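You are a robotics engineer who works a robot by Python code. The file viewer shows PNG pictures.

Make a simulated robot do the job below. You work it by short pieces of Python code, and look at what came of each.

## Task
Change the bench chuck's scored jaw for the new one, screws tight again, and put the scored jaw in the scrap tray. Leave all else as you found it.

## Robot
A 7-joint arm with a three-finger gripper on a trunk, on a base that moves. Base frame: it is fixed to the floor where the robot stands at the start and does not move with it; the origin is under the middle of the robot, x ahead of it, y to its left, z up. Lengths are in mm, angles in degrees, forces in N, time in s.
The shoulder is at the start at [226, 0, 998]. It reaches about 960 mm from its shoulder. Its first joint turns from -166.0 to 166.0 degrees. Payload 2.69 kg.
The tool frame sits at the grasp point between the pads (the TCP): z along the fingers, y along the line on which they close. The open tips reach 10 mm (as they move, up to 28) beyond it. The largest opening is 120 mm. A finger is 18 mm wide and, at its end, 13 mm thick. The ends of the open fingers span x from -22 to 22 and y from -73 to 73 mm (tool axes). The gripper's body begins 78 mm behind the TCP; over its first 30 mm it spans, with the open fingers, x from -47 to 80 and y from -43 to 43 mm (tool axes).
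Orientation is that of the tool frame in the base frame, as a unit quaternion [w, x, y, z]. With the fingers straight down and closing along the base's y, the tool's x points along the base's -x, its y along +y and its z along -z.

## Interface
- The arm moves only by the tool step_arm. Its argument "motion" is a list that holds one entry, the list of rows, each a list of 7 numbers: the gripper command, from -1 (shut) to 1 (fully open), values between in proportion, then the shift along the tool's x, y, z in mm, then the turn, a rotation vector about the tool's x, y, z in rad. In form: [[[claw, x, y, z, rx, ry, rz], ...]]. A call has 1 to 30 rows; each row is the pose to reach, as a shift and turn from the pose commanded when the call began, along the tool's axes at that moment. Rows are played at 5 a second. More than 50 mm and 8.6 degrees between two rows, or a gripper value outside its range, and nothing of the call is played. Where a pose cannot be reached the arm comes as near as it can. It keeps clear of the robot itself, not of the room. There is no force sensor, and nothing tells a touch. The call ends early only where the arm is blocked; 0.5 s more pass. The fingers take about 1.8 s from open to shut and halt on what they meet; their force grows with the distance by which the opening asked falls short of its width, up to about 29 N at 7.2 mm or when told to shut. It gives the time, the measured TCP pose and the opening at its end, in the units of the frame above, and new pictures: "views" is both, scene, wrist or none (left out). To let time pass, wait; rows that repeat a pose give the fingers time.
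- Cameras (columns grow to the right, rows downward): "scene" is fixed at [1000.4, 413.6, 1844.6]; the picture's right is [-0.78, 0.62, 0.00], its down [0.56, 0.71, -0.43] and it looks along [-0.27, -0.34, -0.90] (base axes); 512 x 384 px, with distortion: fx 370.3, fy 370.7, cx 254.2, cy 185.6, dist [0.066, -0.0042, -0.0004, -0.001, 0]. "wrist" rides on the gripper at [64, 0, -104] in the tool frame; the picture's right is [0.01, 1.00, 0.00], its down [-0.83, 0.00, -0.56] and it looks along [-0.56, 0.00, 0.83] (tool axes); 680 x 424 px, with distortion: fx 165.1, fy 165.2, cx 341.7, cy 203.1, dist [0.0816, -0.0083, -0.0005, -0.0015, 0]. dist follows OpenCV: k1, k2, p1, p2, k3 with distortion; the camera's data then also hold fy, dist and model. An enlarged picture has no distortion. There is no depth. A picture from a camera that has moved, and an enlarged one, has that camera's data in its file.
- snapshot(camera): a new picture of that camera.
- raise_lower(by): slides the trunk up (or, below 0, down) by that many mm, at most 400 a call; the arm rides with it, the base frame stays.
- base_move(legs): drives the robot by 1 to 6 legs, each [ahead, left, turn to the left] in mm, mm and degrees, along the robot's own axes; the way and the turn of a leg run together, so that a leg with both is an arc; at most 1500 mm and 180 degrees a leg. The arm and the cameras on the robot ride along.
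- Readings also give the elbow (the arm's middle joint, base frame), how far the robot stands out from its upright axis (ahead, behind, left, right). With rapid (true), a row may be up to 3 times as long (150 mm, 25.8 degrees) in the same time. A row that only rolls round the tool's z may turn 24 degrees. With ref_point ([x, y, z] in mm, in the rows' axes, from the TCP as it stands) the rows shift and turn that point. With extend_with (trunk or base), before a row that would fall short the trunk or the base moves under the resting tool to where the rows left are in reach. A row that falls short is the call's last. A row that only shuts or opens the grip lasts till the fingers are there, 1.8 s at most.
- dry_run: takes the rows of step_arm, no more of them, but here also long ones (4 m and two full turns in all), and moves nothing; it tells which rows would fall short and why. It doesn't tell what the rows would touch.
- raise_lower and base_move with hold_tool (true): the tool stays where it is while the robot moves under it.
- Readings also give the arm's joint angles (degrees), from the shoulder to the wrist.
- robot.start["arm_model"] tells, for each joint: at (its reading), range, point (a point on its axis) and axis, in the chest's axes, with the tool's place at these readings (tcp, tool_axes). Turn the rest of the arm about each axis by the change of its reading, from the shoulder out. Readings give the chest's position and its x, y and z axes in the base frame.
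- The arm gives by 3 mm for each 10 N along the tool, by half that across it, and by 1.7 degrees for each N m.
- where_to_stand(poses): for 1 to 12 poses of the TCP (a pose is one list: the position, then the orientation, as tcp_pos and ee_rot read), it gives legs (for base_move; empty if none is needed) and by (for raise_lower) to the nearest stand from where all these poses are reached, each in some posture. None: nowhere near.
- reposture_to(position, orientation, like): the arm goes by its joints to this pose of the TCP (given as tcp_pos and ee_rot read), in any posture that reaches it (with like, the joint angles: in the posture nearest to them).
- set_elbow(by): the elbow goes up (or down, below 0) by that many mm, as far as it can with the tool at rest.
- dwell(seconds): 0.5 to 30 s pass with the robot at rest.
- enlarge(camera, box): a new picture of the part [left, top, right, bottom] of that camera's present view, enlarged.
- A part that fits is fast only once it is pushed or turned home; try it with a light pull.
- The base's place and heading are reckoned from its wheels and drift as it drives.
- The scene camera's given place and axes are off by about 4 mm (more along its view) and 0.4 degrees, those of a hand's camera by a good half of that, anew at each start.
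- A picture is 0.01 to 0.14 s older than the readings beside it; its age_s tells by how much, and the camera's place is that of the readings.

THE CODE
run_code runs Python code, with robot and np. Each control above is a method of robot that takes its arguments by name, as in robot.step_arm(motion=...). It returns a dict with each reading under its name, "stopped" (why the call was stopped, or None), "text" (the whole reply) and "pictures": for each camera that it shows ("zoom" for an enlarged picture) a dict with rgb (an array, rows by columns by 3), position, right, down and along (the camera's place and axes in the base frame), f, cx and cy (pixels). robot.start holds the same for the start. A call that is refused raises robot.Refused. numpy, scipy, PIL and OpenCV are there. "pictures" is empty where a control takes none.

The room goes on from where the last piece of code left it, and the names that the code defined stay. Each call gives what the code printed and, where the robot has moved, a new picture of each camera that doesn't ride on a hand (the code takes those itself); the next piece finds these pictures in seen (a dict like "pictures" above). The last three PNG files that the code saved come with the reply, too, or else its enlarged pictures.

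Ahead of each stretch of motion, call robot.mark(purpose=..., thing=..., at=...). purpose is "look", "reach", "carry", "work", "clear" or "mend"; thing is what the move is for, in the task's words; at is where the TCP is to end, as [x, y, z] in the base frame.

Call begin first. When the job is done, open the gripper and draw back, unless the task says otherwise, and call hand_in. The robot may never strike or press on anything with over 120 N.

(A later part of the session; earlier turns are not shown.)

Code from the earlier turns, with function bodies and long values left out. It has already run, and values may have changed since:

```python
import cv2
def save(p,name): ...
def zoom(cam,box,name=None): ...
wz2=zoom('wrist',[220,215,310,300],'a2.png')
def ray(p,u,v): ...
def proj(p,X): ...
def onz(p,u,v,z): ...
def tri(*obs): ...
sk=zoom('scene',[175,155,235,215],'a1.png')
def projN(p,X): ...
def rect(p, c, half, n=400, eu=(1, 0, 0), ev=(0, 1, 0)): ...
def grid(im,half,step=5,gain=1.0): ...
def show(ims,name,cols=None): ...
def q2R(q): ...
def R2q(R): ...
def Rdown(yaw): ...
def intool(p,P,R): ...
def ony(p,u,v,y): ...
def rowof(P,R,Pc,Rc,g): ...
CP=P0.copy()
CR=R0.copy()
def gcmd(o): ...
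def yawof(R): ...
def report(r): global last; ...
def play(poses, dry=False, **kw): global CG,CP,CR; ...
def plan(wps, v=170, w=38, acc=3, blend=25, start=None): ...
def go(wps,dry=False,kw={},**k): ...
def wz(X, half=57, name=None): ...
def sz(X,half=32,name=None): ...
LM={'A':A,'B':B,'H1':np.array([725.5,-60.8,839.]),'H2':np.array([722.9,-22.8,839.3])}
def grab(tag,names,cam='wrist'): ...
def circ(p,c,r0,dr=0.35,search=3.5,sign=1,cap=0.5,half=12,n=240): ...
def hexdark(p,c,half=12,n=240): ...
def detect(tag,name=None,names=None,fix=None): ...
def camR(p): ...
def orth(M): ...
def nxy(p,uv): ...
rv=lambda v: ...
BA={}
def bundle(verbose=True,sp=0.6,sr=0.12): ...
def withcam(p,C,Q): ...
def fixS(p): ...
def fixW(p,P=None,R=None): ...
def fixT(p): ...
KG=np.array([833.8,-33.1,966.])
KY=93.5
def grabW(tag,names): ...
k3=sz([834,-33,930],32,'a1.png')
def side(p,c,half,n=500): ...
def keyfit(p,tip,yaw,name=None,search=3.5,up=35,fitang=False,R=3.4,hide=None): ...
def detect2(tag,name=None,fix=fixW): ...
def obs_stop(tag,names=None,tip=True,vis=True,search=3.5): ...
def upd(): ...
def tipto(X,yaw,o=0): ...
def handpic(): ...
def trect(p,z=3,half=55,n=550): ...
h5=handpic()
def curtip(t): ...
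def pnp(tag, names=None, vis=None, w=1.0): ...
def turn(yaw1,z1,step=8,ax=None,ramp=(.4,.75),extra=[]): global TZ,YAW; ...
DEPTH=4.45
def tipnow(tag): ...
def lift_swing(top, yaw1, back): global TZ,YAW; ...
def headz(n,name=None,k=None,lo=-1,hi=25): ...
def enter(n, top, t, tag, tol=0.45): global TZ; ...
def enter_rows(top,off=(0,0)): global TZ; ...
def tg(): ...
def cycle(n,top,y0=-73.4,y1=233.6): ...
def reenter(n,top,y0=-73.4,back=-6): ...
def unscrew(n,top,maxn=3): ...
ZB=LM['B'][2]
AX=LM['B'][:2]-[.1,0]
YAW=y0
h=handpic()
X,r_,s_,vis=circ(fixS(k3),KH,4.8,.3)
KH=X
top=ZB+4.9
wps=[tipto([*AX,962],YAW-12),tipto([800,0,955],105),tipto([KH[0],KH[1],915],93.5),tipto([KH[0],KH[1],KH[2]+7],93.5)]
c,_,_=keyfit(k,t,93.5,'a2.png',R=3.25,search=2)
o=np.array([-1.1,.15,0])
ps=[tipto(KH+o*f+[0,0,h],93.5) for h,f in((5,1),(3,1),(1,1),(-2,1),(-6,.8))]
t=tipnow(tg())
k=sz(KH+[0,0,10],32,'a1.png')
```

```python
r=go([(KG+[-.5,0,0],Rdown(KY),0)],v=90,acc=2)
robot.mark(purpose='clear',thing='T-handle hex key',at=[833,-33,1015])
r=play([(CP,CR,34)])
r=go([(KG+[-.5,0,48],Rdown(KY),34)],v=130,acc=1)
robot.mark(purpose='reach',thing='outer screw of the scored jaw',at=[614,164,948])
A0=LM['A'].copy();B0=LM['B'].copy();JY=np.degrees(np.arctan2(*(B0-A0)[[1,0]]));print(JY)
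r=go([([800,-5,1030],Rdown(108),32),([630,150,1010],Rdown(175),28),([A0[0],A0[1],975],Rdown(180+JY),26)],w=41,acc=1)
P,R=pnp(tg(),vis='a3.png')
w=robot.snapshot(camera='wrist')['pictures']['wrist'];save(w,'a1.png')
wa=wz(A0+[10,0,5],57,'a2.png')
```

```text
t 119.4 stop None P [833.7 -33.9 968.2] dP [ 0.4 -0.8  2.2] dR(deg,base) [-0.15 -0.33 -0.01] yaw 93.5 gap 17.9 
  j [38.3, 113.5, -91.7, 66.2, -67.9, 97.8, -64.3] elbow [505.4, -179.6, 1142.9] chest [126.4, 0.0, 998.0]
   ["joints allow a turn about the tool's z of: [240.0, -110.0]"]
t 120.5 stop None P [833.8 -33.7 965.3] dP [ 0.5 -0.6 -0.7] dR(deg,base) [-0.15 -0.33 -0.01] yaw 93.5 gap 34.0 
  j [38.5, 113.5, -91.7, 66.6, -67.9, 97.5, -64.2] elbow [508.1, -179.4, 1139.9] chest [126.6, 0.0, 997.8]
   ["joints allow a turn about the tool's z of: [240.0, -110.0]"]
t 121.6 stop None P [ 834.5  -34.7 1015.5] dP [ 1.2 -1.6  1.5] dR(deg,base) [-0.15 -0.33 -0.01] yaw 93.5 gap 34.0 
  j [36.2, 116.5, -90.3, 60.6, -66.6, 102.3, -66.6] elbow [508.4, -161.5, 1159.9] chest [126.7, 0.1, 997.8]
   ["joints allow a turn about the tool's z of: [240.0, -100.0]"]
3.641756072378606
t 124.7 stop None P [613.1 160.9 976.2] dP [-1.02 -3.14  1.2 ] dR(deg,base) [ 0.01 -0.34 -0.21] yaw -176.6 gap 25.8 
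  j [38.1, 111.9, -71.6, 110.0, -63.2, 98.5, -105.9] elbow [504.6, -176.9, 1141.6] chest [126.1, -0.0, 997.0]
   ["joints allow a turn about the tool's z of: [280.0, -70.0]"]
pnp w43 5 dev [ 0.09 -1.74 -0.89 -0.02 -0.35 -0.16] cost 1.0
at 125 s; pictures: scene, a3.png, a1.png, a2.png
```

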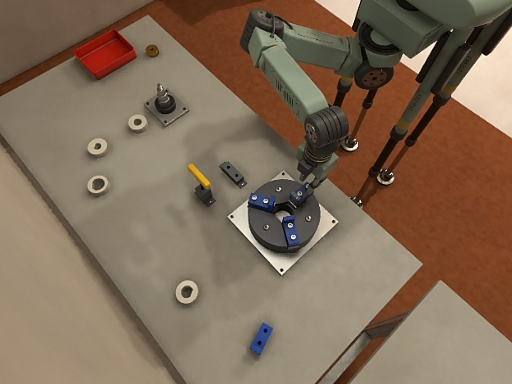

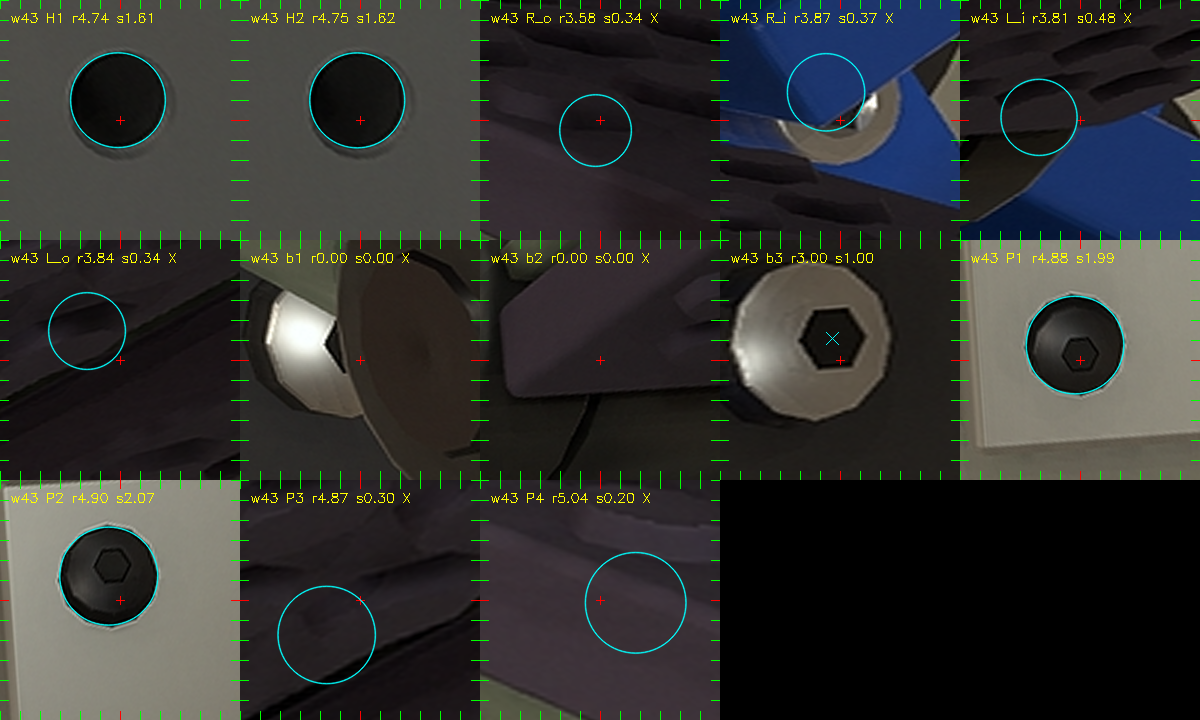

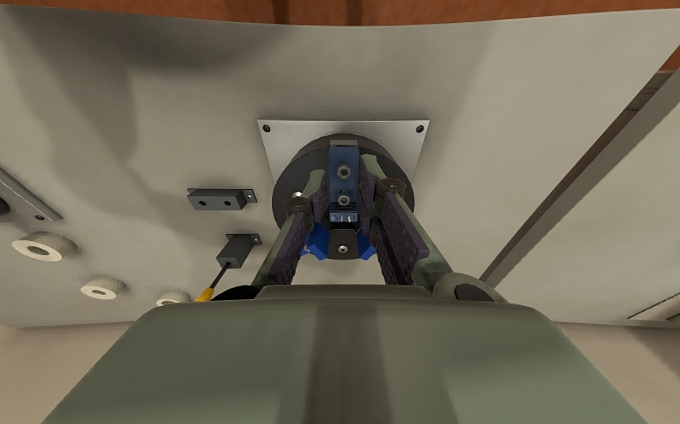

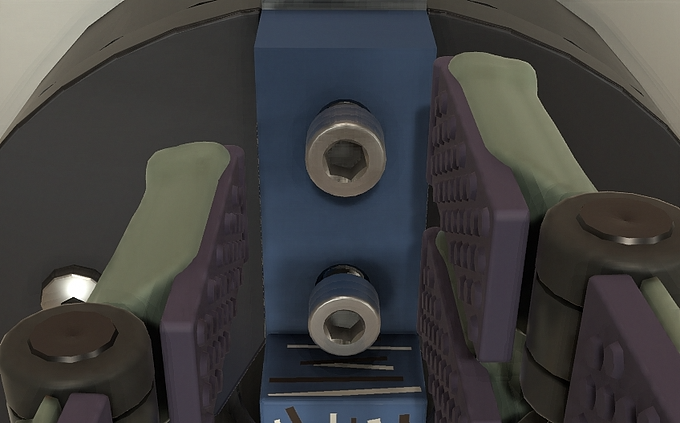

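```python
print(last['robot x, y, heading'])
wf=fixW(wa,P,R)
vs=[]
for n,c in(('A',A0),('B',B0)):
    X,r_,s_,vis=circ(wf,c+[0,0,4.9],3.75,.2);print(n,X-c,r_,'tool',R.T@(X-P));vs.append(vis)
show(vs,'a1.png')
ta=fixT(wa);g=12.9
for nm,uv,y in [('pair tip +x',(437,58),g),('pair2 tip in',(426,230),g),('single tip +x',(244,146),-g),('single tip -x',(249,272),-g)]: print(nm,ony(ta,*uv,y))
for uv in [(255,48),(436,50),(266,333),(419,333)]: print(onz(wf,*uv,A0[2]-8)-A0)
# finger faces, rectified in their own planes (tool x to the right, tool -z up)
show([grid(rect(ta,[0,y,10],30,480,(1,0,0),(0,0,-1)),30,5,1.8) for y in(13.6,-13.6)],'a2.png')
```

```text
[-1.4, -2.6, 0.0]
A [0.21 0.22 4.9 ] 3.5500125336960355 tool [ 0.03  1.99 44.01]
B [0.45 0.12 4.9 ] 3.7802638772530415 tool [-32.31   1.96  44.17]
pair tip +x [23.99 12.9  21.26]
pair2 tip in [-0.42 12.9  20.45]
single tip +x [  9.94 -12.9   25.61]
single tip -x [ -9.74 -12.9   24.42]
[-12.81 -15.79  -8.  ]
[-14.51  13.99  -8.  ]
[ 43.51 -12.26  -8.  ]
[41.48 17.82 -8.  ]
at 125 s; pictures: a1.png, a2.png
```

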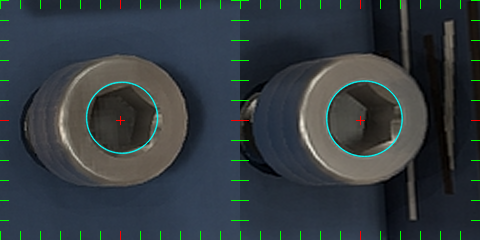

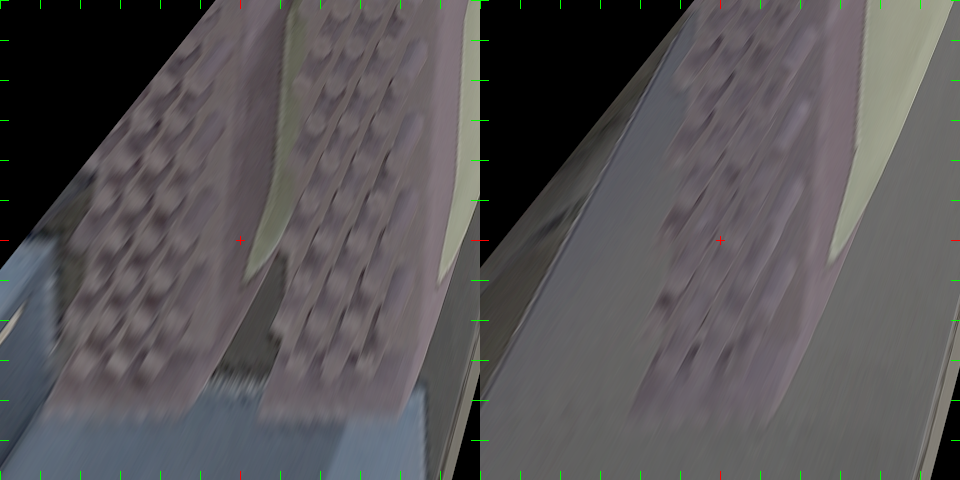

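```python
Pg=CP+CR@np.array([0.03,1.99,44.01-17.6])
r=go([(Pg,CR,20)],v=45,acc=1)
def headtool(guess,name=None,r0=3.75):
    # socket centre in the tool frame, given its depth
    p=zoom('wrist',[342-57,180-35.5,342+57,180+35.5]);t=fixT(p)
    q=dict(t);F=np.diag([1,-1,-1.])   # flip so that 'up' is toward the hand
    for k_ in('position','right','down','along'): q[k_]=F@t[k_]
    X,r_,s_,vis=circ(q,F@np.array(guess,float),r0,.25)
    if name: show([cv2.resize(vis,(423,423)),p['rgb']],name)
    return F@X,r_,s_
P,R=pnp(tg());zt=(R.T@(A0+[0,0,4.9]-P));print(zt)
print(headtool(zt,'a1.png'))
```

```text
t 125.8 stop None P [615.  164.  949.8] dP [ 1.04 -2.02  1.21] dR(deg,base) [ 0.01 -0.23 -0.21] yaw -176.6 gap 20.6 
  j [37.7, 110.2, -74.1, 111.9, -65.5, 96.4, -105.0] elbow [509.9, -176.2, 1131.9] chest [126.1, -0.0, 997.0]
   ["joints allow a turn about the tool's z of: [280.0, -70.0]"]
pnp w44 5 dev [ 0.71 -0.55 -0.76 -0.04 -0.3  -0.15] cost 0.9
[ 0.73 -1.38 17.73]
(array([ 0.4 , -1.48, 17.73]), np.float64(3.7703200907369796), np.float64(1.1101220923844222))
at 126 s; pictures: scene, a1.png
```

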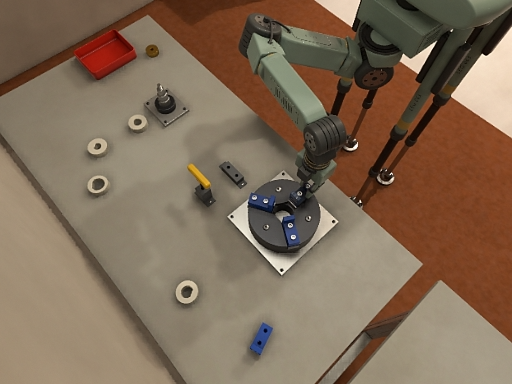

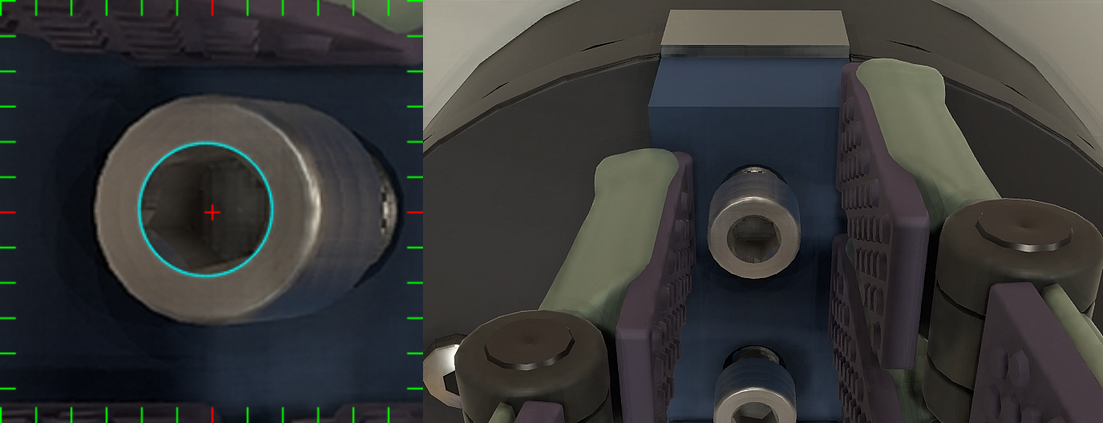

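```python
Pg=CP+CR@np.array([0.2,-2.4,0])
r=play([(CP+(Pg-CP)*.7,CR,17),(Pg,CR,14),(Pg,CR,10),(Pg,CR,5),(Pg,CR,5)])
P,R=pnp(tg());zt=(R.T@(A0+[0,0,4.9]-P));print(zt)
print(headtool(zt,'a1.png'))
```

```text
t 127.2 stop None P [615.  161.7 951.8] dP [ 1.08 -1.91  3.21] dR(deg,base) [ 0.01 -0.34 -0.21] yaw -176.6 gap 11.2 
  j [38.1, 110.1, -73.9, 112.2, -65.5, 96.4, -105.0] elbow [510.0, -181.2, 1128.3] chest [126.1, -0.0, 997.0]
   ["joints allow a turn about the tool's z of: [280.0, -70.0]"]
pnp w45 6 dev [ 0.36 -0.49 -0.63 -0.01 -0.28 -0.2 ] cost 0.9
[ 0.19  0.93 17.87]
(array([-0.41,  0.66, 17.87]), np.float64(3.76469002704952), np.float64(0.8700399707035511))
at 127 s; pictures: scene, a1.png
```

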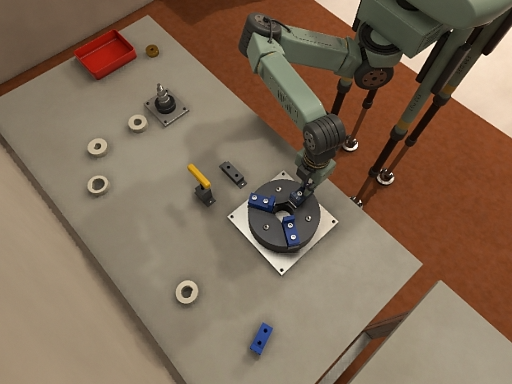

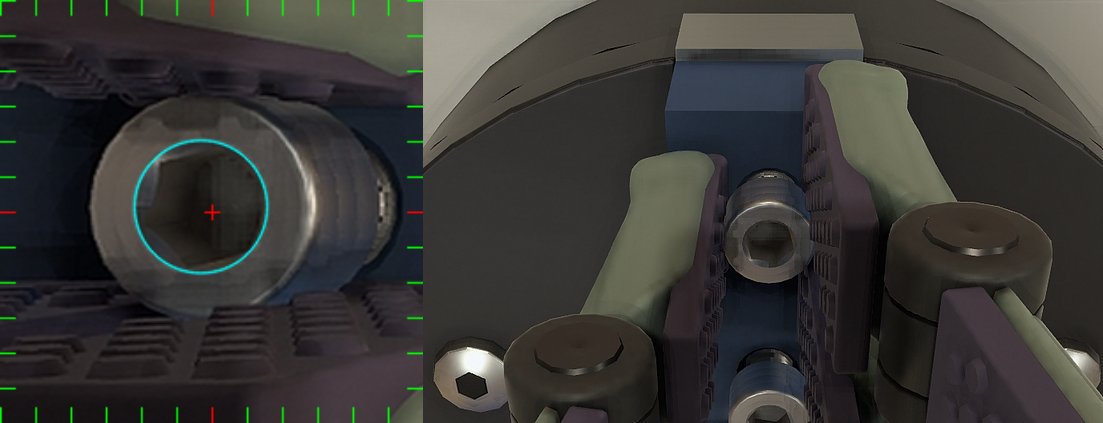

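```python
robot.mark(purpose='carry',thing='outer screw to the screw block',at=[725,-59,875])
r=go([(CP+[0,0,48],CR,5)],v=60,acc=2)
P,R=pnp(tg())
print(headtool([-.4,.66,17.87],'a1.png'))
p=zoom('wrist',[342-57,170-35.5,342+57,170+35.5]);ta=fixT(p)
ks=sz(P+[0,0,-35],32,'a3.png')
show([grid(rect(ta,[-.4,.66,40],30,600,(0,1,0),(0,0,-1)),30,5,1.8),grid(side(fixS(ks),P+R@np.array([-.4,.66,40]),30,600),30,5,1.6)],'a2.png')
```

```text
t 128.9 stop None P [614.5 163.3 996.7] dP [ 0.58 -0.31  0.11] dR(deg,base) [ 0.01 -0.34 -0.21] yaw -176.6 gap 11.2 
  j [37.7, 113.7, -70.1, 107.8, -61.3, 100.0, -106.6] elbow [503.6, -171.5, 1154.6] chest [126.1, -1.2, 998.8]
   ["joints allow a turn about the tool's z of: [280.0, -70.0]"]
pnp w46 6 dev [ 0.44  0.14 -0.52 -0.04 -0.28 -0.16] cost 0.7
(array([-0.55,  0.74, 17.87]), np.float64(3.6589289791892807), np.float64(0.8206599630515945))
at 129 s; pictures: scene, a1.png, a3.png, a2.png
```

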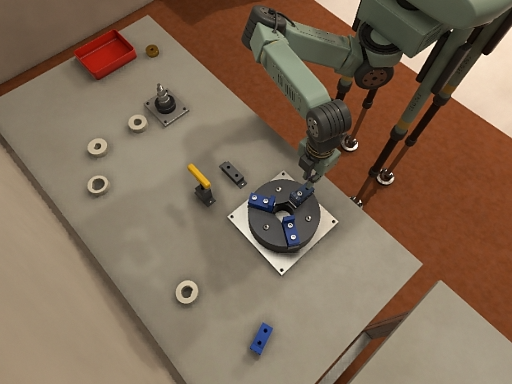

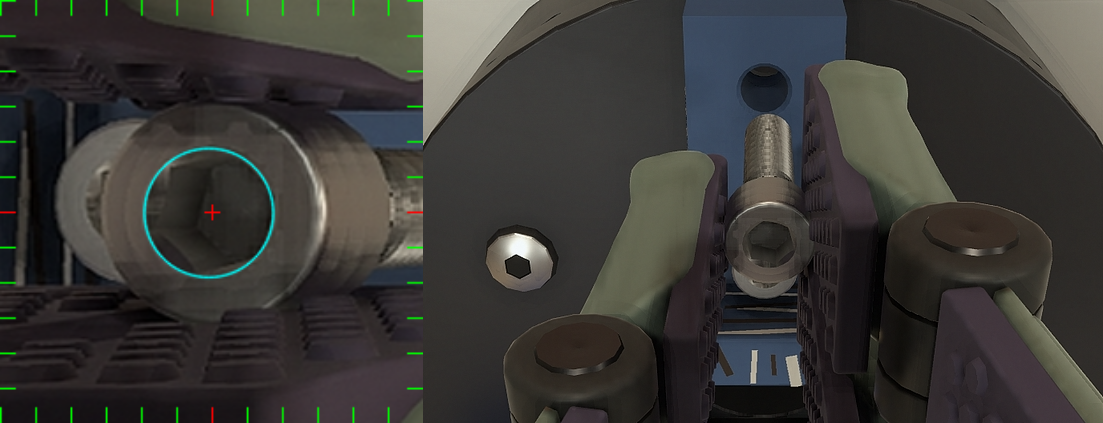

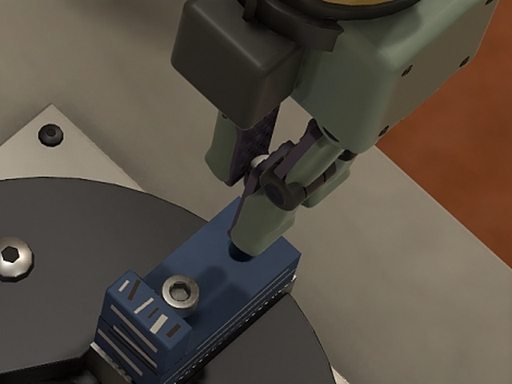

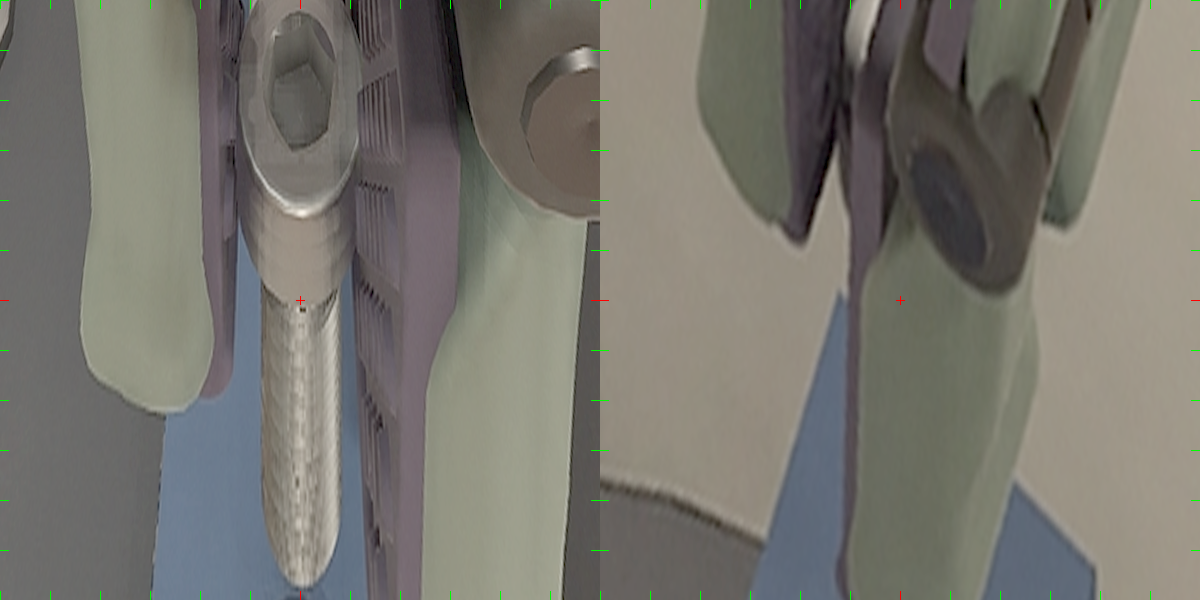

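```python
ST=np.array([-.5,.85,59.]);RB=Rdown(183.6)
H1=LM['H1'].copy();H2=LM['H2'].copy()
Ph=H1+[0,0,5]-RB@ST
r=go([([690,10,985],RB,5),(Ph+[0,0,25],RB,5),(Ph,RB,5)],v=170,acc=2)
P,R=pnp(tg(),vis='a3.png');print('hole in tool',R.T@(H1-P))
p=zoom('wrist',[342-57,170-35.5,342+57,170+35.5],'a1.png');ta=fixT(p)
ks=sz(H1+[0,0,10],32,'a2.png')
```

```text
t 131.5 stop None P [725.7 -63.2 907.3] dP [ 0.96 -3.4   1.24] dR(deg,base) [ 0.01 -0.23 -0.16] yaw -176.6 gap 11.2 
  j [58.0, 102.3, -79.5, 98.7, -76.3, 98.1, -140.6] elbow [440.6, -278.9, 1082.5] chest [126.6, -0.0, 999.5]
   ["joints allow a turn about the tool's z of: [320.0, -30.0]"]
pnp w47 2 dev [ 1.69 -2.93 -0.11 -0.08 -0.06 -0.16] cost 0.7
hole in tool [ 1.08  3.97 63.89]
at 131 s; pictures: scene, a3.png, a1.png, a2.png
```

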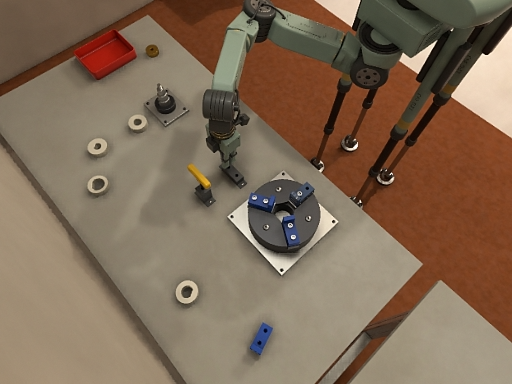

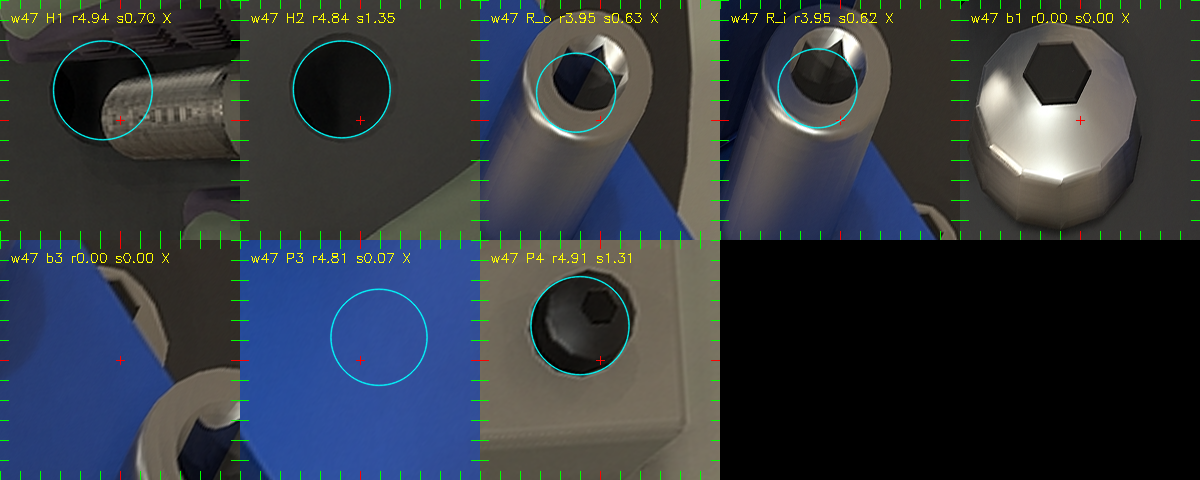

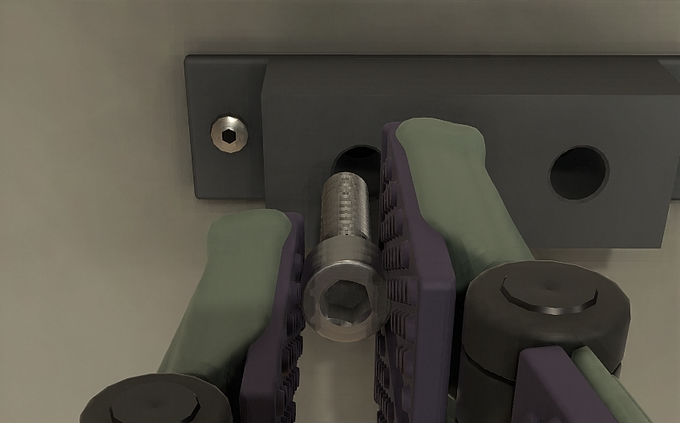

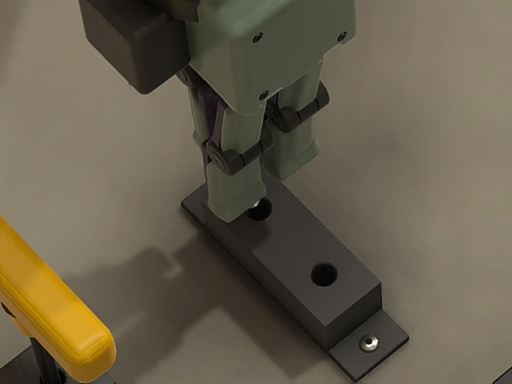

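```python
d=np.array([1.6,3.1,0])*.75+[0,0,3]
r=play([(CP+CR@(d*.6),CR,5),(CP+CR@d,CR,5)])
def holetool(guess,r0=4.8,name=None,p=None,search=3.5):
    g=np.array(guess,float)
    t0=fixT(robot.snapshot(camera='wrist')['pictures']['wrist']);u,v=proj(t0,g)
    p=p or zoom('wrist',[u-57,v-35.5,u+57,v+35.5]);t=fixT(p)
    q=dict(t);F=np.diag([1,-1,-1.])
    for k_ in('position','right','down','along'): q[k_]=F@t[k_]
    X,r_,s_,vis=circ(q,F@g,r0,.25,search=search)
    if name: show([cv2.resize(vis,(423,423)),p['rgb']],name)
    return F@X,round(r_,2),round(s_,2)
h2=holetool(CR.T@(H2-CP),name='a1.png');print(h2,'H1',h2[0]+CR.T@(H1-H2))
ks=sz(H1+[0,0,10],32,'a2.png')
```

```text
t 132.2 stop None P [723.2 -58.8 905.4] dP [-0.2  -1.25  2.34] dR(deg,base) [ 0.01 -0.34 -0.16] yaw -176.6 gap 11.2 
  j [58.0, 102.2, -79.6, 99.4, -76.4, 97.9, -139.9] elbow [441.1, -278.1, 1079.7] chest [126.6, -0.0, 999.5]
   ["joints allow a turn about the tool's z of: [320.0, -30.0]"]
(array([-0.39, 38.12, 60.99]), np.float64(4.82), np.float64(1.32)) H1 [-0.5  0.  61. ]
at 132 s; pictures: scene, a1.png, a2.png
```

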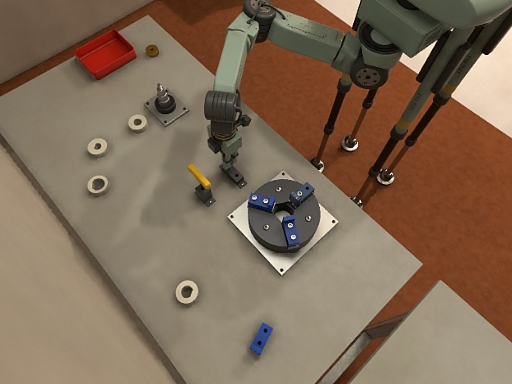

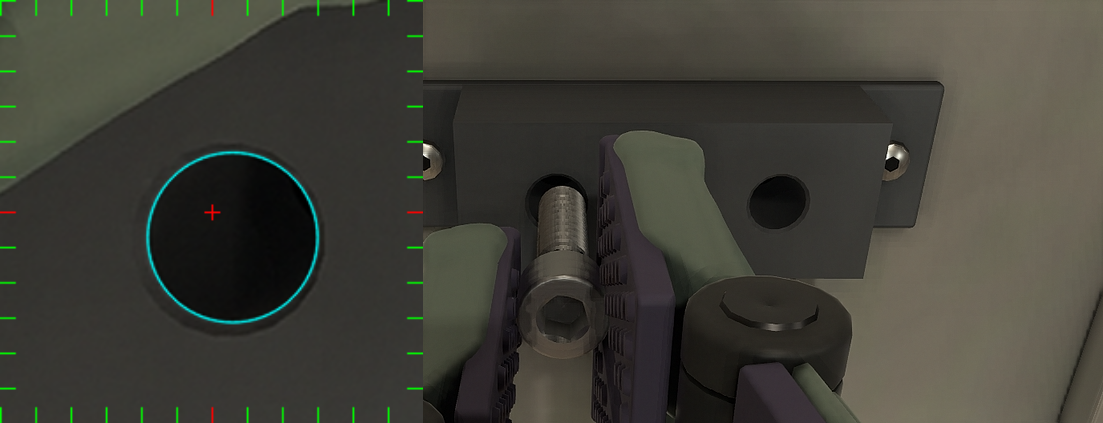

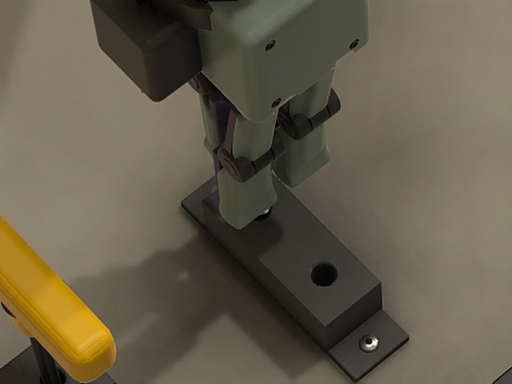

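```python
b=CP+CR@np.array([-.5,-1.5,0])
r=play([(b-[0,0,z],CR,5) for z in(.7,2,4.5,9,14,18,20.5)])
print(headtool([-.5,.7,17.87],'a1.png'))
h2=holetool(CR.T@(H2-CP),name='a2.png');print(h2,'H1',h2[0]+CR.T@(H1-H2))
```

```text
t 134.0 stop None P [725.8 -61.5 884.2] dP [ 1.81 -2.48  1.64] dR(deg,base) [ 0.01 -0.34 -0.16] yaw -176.6 gap 11.2 
  j [58.2, 100.7, -81.3, 100.2, -78.1, 96.4, -139.9] elbow [439.3, -279.9, 1073.4] chest [126.6, -0.0, 999.5]
   ["joints allow a turn about the tool's z of: [320.0, -30.0]"]
(array([-0.5 ,  0.68, 17.87]), np.float64(3.7294594771178797), np.float64(0.8299787916265016))
(array([ 0.6 , 39.73, 40.49]), np.float64(4.83), np.float64(1.29)) H1 [ 0.49  1.62 40.5 ]
at 134 s; pictures: scene, a1.png, a2.png
```

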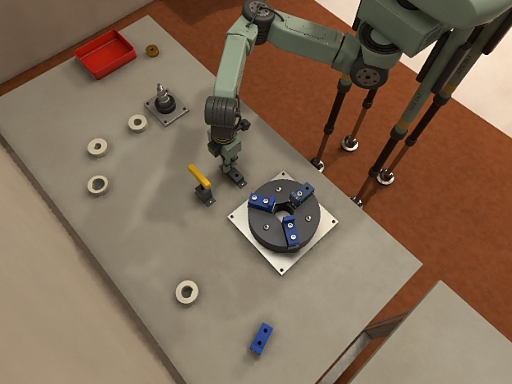

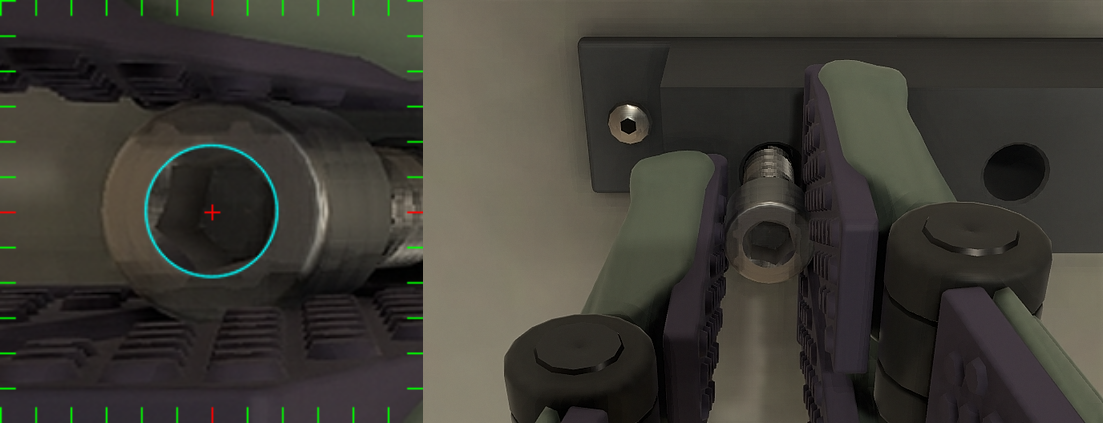

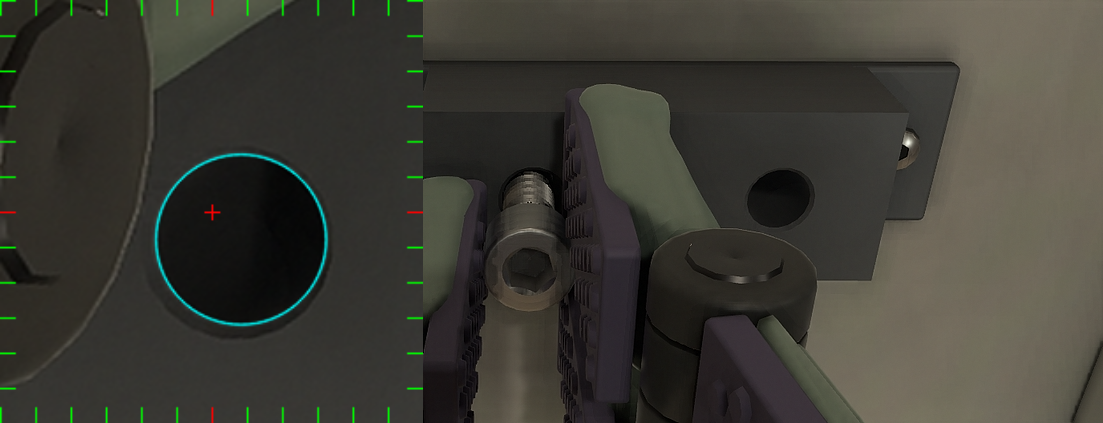

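```python
b=CP+CR@np.array([.8,.8,0])
r=play([(b-[0,0,z],CR,5) for z in(2,4)])
h2=holetool(CR.T@(H2-CP));print(h2,'H1',h2[0]+CR.T@(H1-H2),headtool([-.5,.7,17.87]))
robot.mark(purpose='clear',thing='outer screw in the screw block',at=[725,-59,915])
r=play([(CP,CR,22)])
h2=holetool(CR.T@(H2-CP));print(h2,'H1',h2[0]+CR.T@(H1-H2),headtool([-.5,.7,19],'a1.png'))
PA_rel=CP.copy()
```

```text
t 134.7 stop None P [723.4 -59.7 882.5] dP [ 0.25 -1.43  3.94] dR(deg,base) [ 0.01 -0.34 -0.16] yaw -176.6 gap 11.2 
  j [58.3, 100.5, -81.5, 100.7, -78.3, 96.1, -139.6] elbow [441.2, -282.5, 1071.2] chest [126.4, -0.0, 999.6]
   ["joints allow a turn about the tool's z of: [320.0, -30.0]"]
(array([-0.11, 38.64, 36.49]), np.float64(4.79), np.float64(1.03)) H1 [-0.22  0.53 36.5 ] (array([-0.52,  0.62, 17.87]), np.float64(3.6877450516246375), np.float64(0.8346965987339412))
t 135.5 stop None P [722.3 -60.  879.6] dP [-0.85 -1.73  1.04] dR(deg,base) [ 0.13 -0.34 -0.16] yaw -176.6 gap 21.5 
  j [58.4, 100.4, -81.5, 100.8, -78.4, 96.0, -139.6] elbow [438.9, -283.7, 1070.9] chest [126.6, -0.0, 999.5]
   ["joints allow a turn about the tool's z of: [320.0, -30.0]"]
(array([-0.72, 39.25, 36.49]), np.float64(4.77), np.float64(0.63)) H1 [-0.83  1.14 36.5 ] (array([-1.84,  0.77, 19.  ]), np.float64(3.837120042398973), np.float64(1.1045845646034878))
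at 136 s; pictures: scene, a1.png
```

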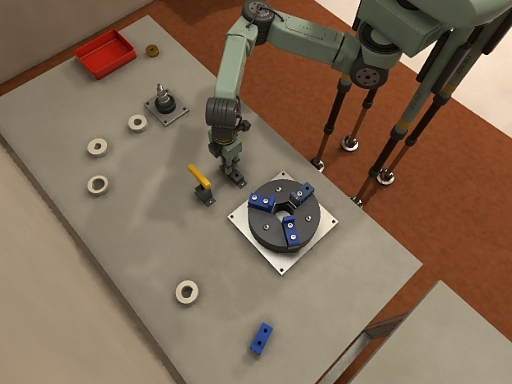

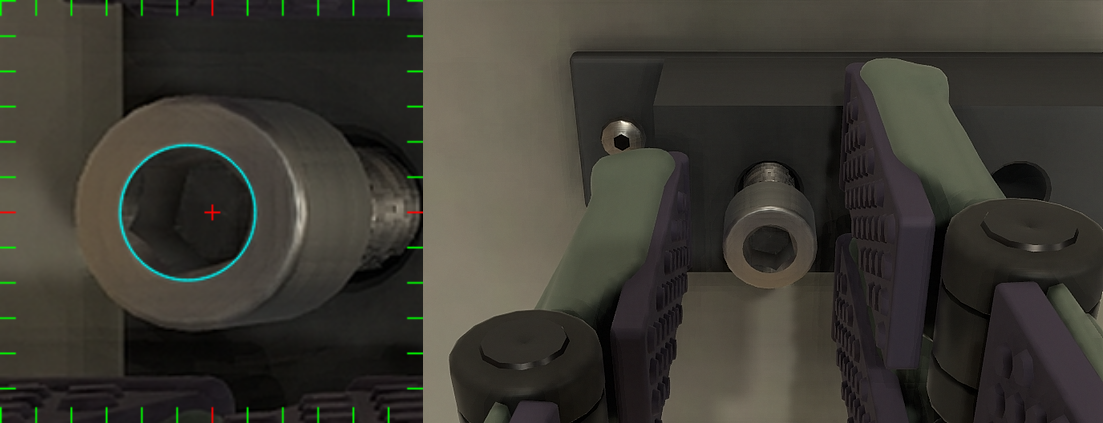

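```python
Bt=B0+[.45,.12,4.9];YB=180+JY+28;RBB=Rdown(YB)
robot.mark(purpose='reach',thing='inner screw of the scored jaw',at=[639,161,948])
Ph=Bt-RBB@np.array([-10.5,0,42.5])
r=go([(CP+[0,0,35],CR,22),([700,0,980],Rdown(192),22),(Ph+[2,-8,10],RBB,20),(Ph,RBB,20)],v=160,acc=2,blend=15)
P,R=pnp(tg(),vis='a3.png');zt=R.T@(Bt-P);print(zt,headtool(zt))
def toolview(p,z,half=30,n=600,gain=1.6,c=(0,0)):
    return grid(rect(fixT(p),[c[0],c[1],z],half,n,(0,1,0),(1,0,0)),half,5,gain)
def drawfingers(im,g,half=30,c=(0,0)):
    n=im.shape[0];k=n/(2*half);f=lambda x,y:(int(round((y-c[1]+half)*k)),int(round((half-x+c[0])*k)))
    for x0,x1,s in((-9,9,-1),(4,22,1),(-22,-4,1)): cv2.rectangle(im,f(x0,s*g/2),f(x1,s*(g/2+13)),(0,255,255),1)
    return im
p=zoom('wrist',[342-57,185-35.5,342+57,185+35.5],'a1.png')
zs=(R.T@(np.array([660,166,A0[2]+14])-P))[2]
show([drawfingers(toolview(p,zs),20),drawfingers(toolview(p,zt[2]),20)],'a2.png')
```

```text
t 138.4 stop None P [635.5 157.5 973.7] dP [-2.18 -3.19  1.07] dR(deg,base) [-0.05 -0.25 -0.07] yaw -148.4 gap 21.2 
  j [36.9, 109.9, -72.5, 106.7, -65.7, 99.9, -136.5] elbow [512.2, -174.1, 1130.9] chest [126.5, -0.0, 999.3]
   ["joints allow a turn about the tool's z of: [310.0, -40.0]"]
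pnp w48 7 dev [-1.26 -2.22 -1.14 -0.01 -0.22 -0.02] cost 1.2
[-12.61   1.32  41.4 ] (array([-12.56,   1.72,  41.4 ]), np.float64(3.5609645299188983), np.float64(0.9407922277514571))
at 138 s; pictures: scene, a3.png, a1.png, a2.png
```

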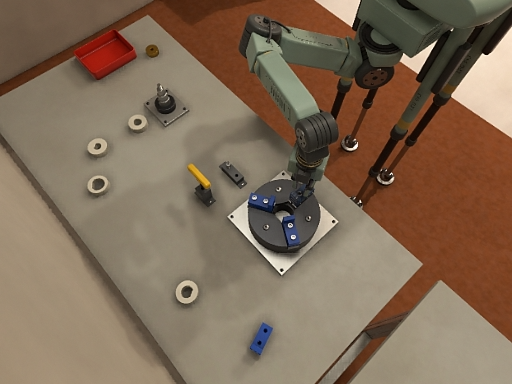

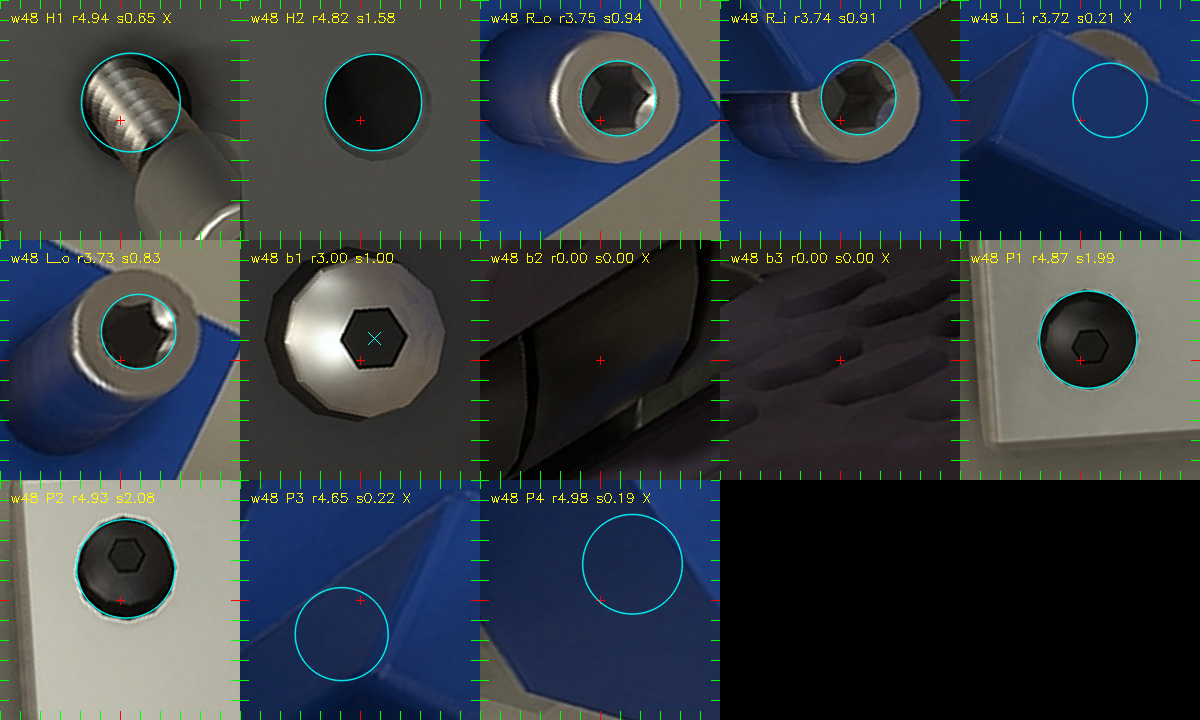

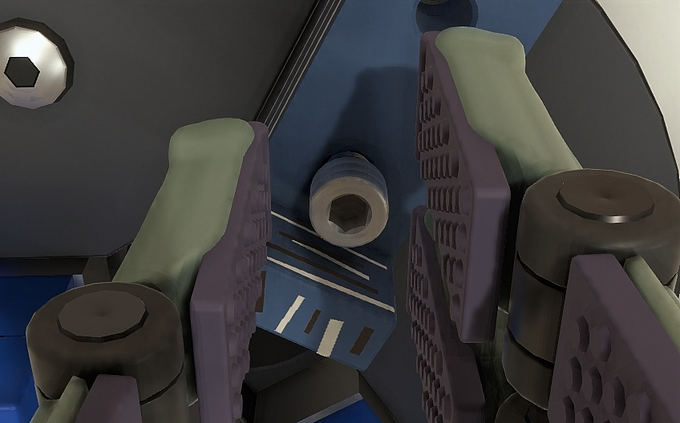

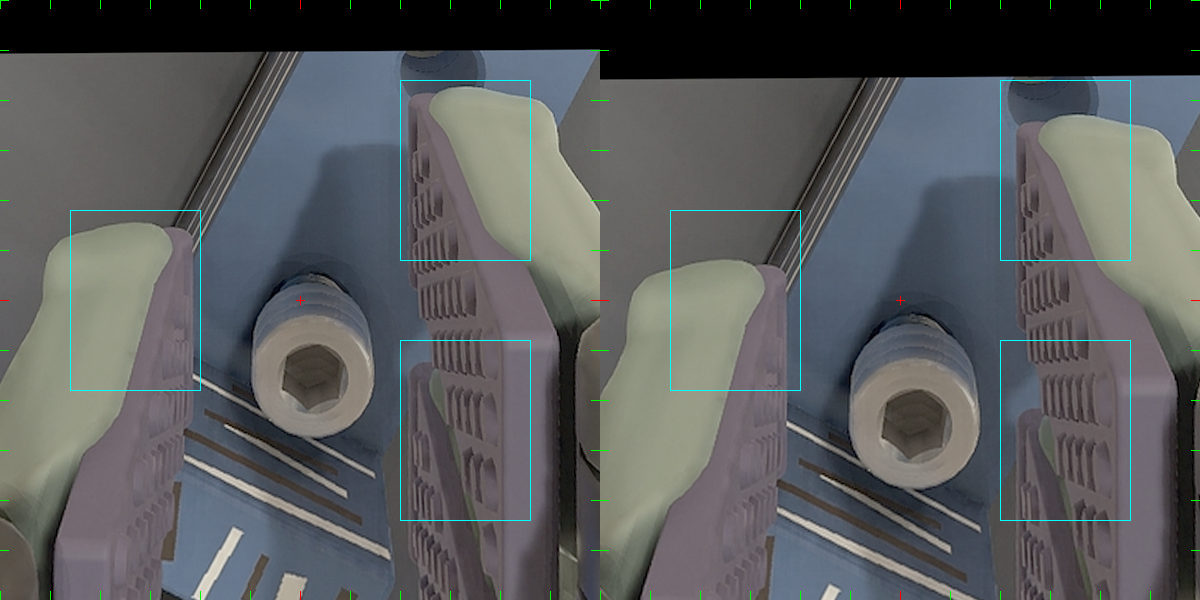

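```python
r=go([(CP+CR@np.array([-.7,.8,0])-[0,0,23.4],CR,18.5)],v=40,acc=1)
P,R=pnp(tg());zt=R.T@(Bt-P);print(zt,headtool(zt))
p=zoom('wrist',[342-57,200-35.5,342+57,200+35.5],'a1.png')
zs=(R.T@(np.array([660,166,A0[2]+14])-P))[2]
show([drawfingers(toolview(p,zs),18.5),drawfingers(toolview(p,zt[2]),18.5)],'a2.png')
```

```text
t 139.7 stop None P [638.4 160.8 950.4] dP [ 0.54 -0.94  1.17] dR(deg,base) [-0.08 -0.14 -0.07] yaw -148.4 gap 18.6 
  j [37.0, 109.3, -74.8, 108.1, -67.0, 97.6, -136.4] elbow [513.4, -177.4, 1123.2] chest [126.2, 0.3, 996.8]
   ["joints allow a turn about the tool's z of: [310.0, -40.0]"]
pnp w49 6 dev [ 0.21 -1.53 -0.72  0.01 -0.19 -0.03] cost 1.2
[-10.37   0.64  18.4 ] (array([-10.43,   0.71,  18.4 ]), np.float64(3.7420337982743224), np.float64(0.969071304029701))
at 140 s; pictures: scene, a1.png, a2.png
```

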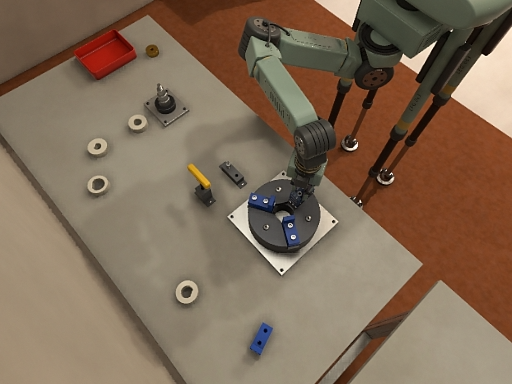

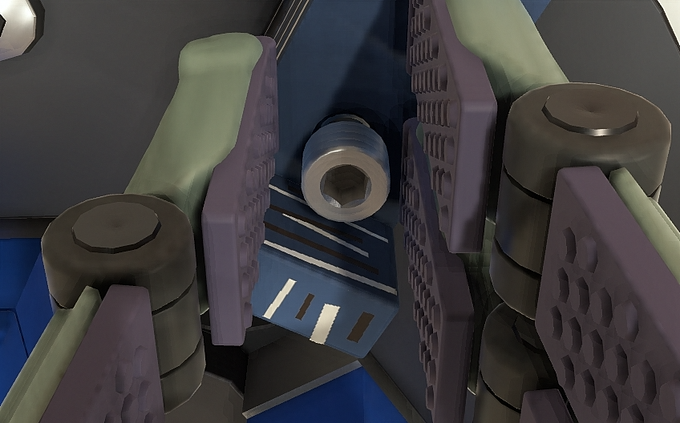

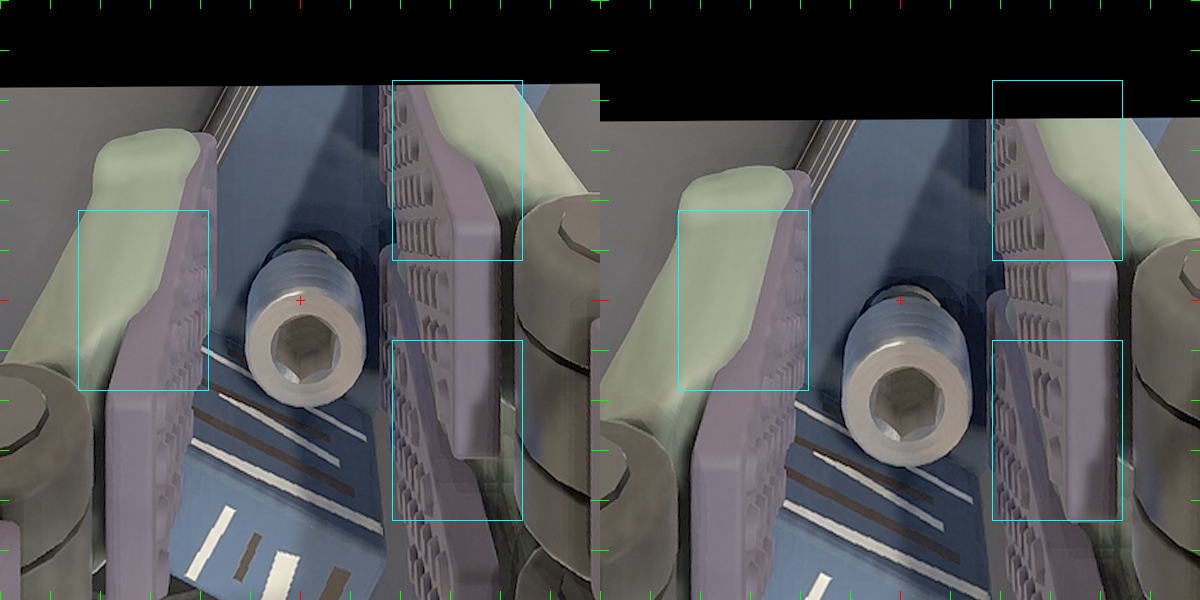

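```python
d=np.array([-2.2,.4,.3])
r=play([(CP+CR@(d*.5),CR,17),(CP+CR@d,CR,15.3)])
P,R=pnp(tg());zt=R.T@(Bt-P);print(zt,headtool(zt))
p=zoom('wrist',[342-57,200-35.5,342+57,200+35.5],'a1.png')
zs=(R.T@(np.array([660,166,A0[2]+14])-P))[2]
show([drawfingers(toolview(p,zs),13),drawfingers(toolview(p,zt[2]),13)],'a2.png')
```

```text
t 140.7 stop None P [639.5 162.2 949.3] dP [-0.02 -1.03  0.37] dR(deg,base) [-0.08 -0.14 -0.07] yaw -148.4 gap 15.3 
  j [36.5, 109.3, -75.1, 107.6, -67.1, 97.6, -136.4] elbow [516.7, -174.3, 1124.3] chest [126.2, 0.3, 996.8]
   ["joints allow a turn about the tool's z of: [310.0, -40.0]"]
pnp w50 6 dev [ 0.55 -0.54 -0.82 -0.   -0.2  -0.04] cost 1.2
[-7.36 -0.41 18.01] (array([-7.43, -0.32, 18.01]), np.float64(3.746440611467335), np.float64(0.9588551076072199))
at 141 s; pictures: scene, a1.png, a2.png
```

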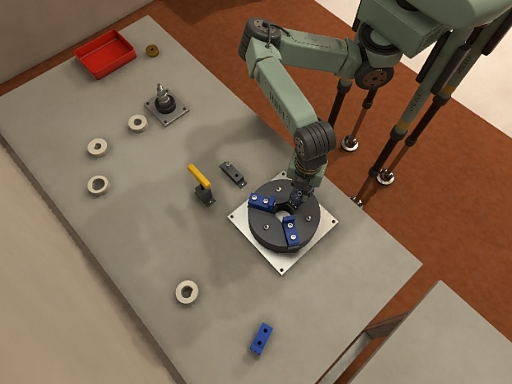

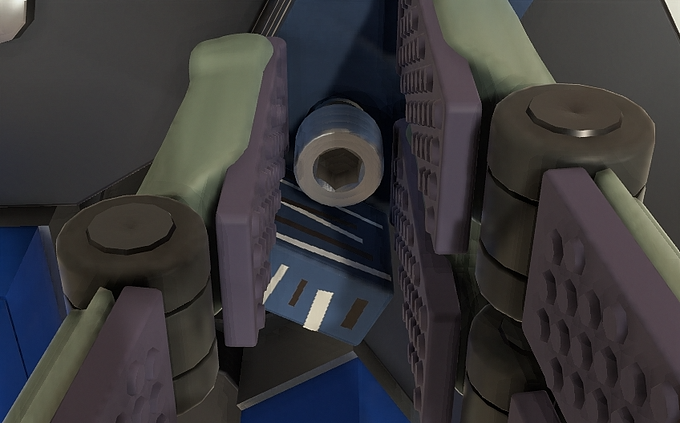

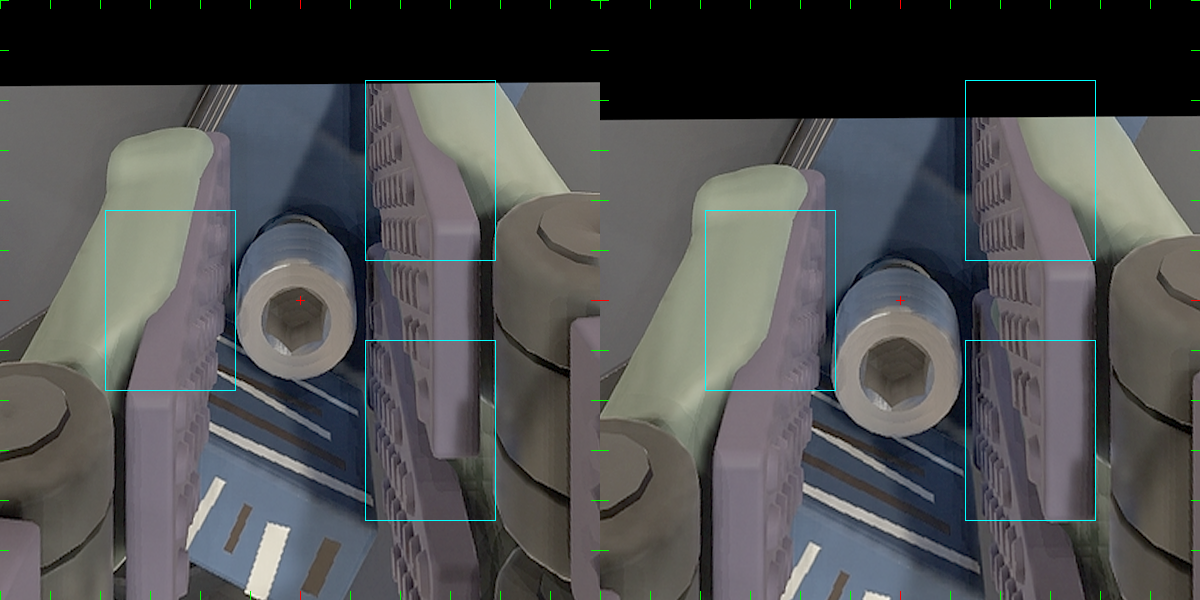

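```python
d=np.array([.35,-.3,0]);b=CP+CR@d
r=play([(b,CR,12),(b,CR,8),(b,CR,8)])
P,R=pnp(tg());zt=R.T@(Bt-P);print(zt,headtool(zt))
p=zoom('wrist',[342-57,200-35.5,342+57,200+35.5],'a1.png')
```

```text
t 141.8 stop None P [639.3 161.8 949.3] dP [-0.08 -0.99  0.37] dR(deg,base) [-0.11 -0.03 -0.07] yaw -148.4 gap 13.2 
  j [36.5, 109.2, -75.1, 107.5, -67.1, 97.7, -136.5] elbow [516.7, -174.3, 1124.3] chest [126.1, 0.3, 996.8]
   ["joints allow a turn about the tool's z of: [310.0, -40.0]"]
pnp w51 6 dev [ 0.62 -0.49 -0.9   0.   -0.05  0.03] cost 1.0
[-7.66 -0.16 17.91] (array([-7.42, -0.08, 17.91]), np.float64(3.724295303397911), np.float64(1.026256714830882))
at 142 s; pictures: scene, a1.png
```

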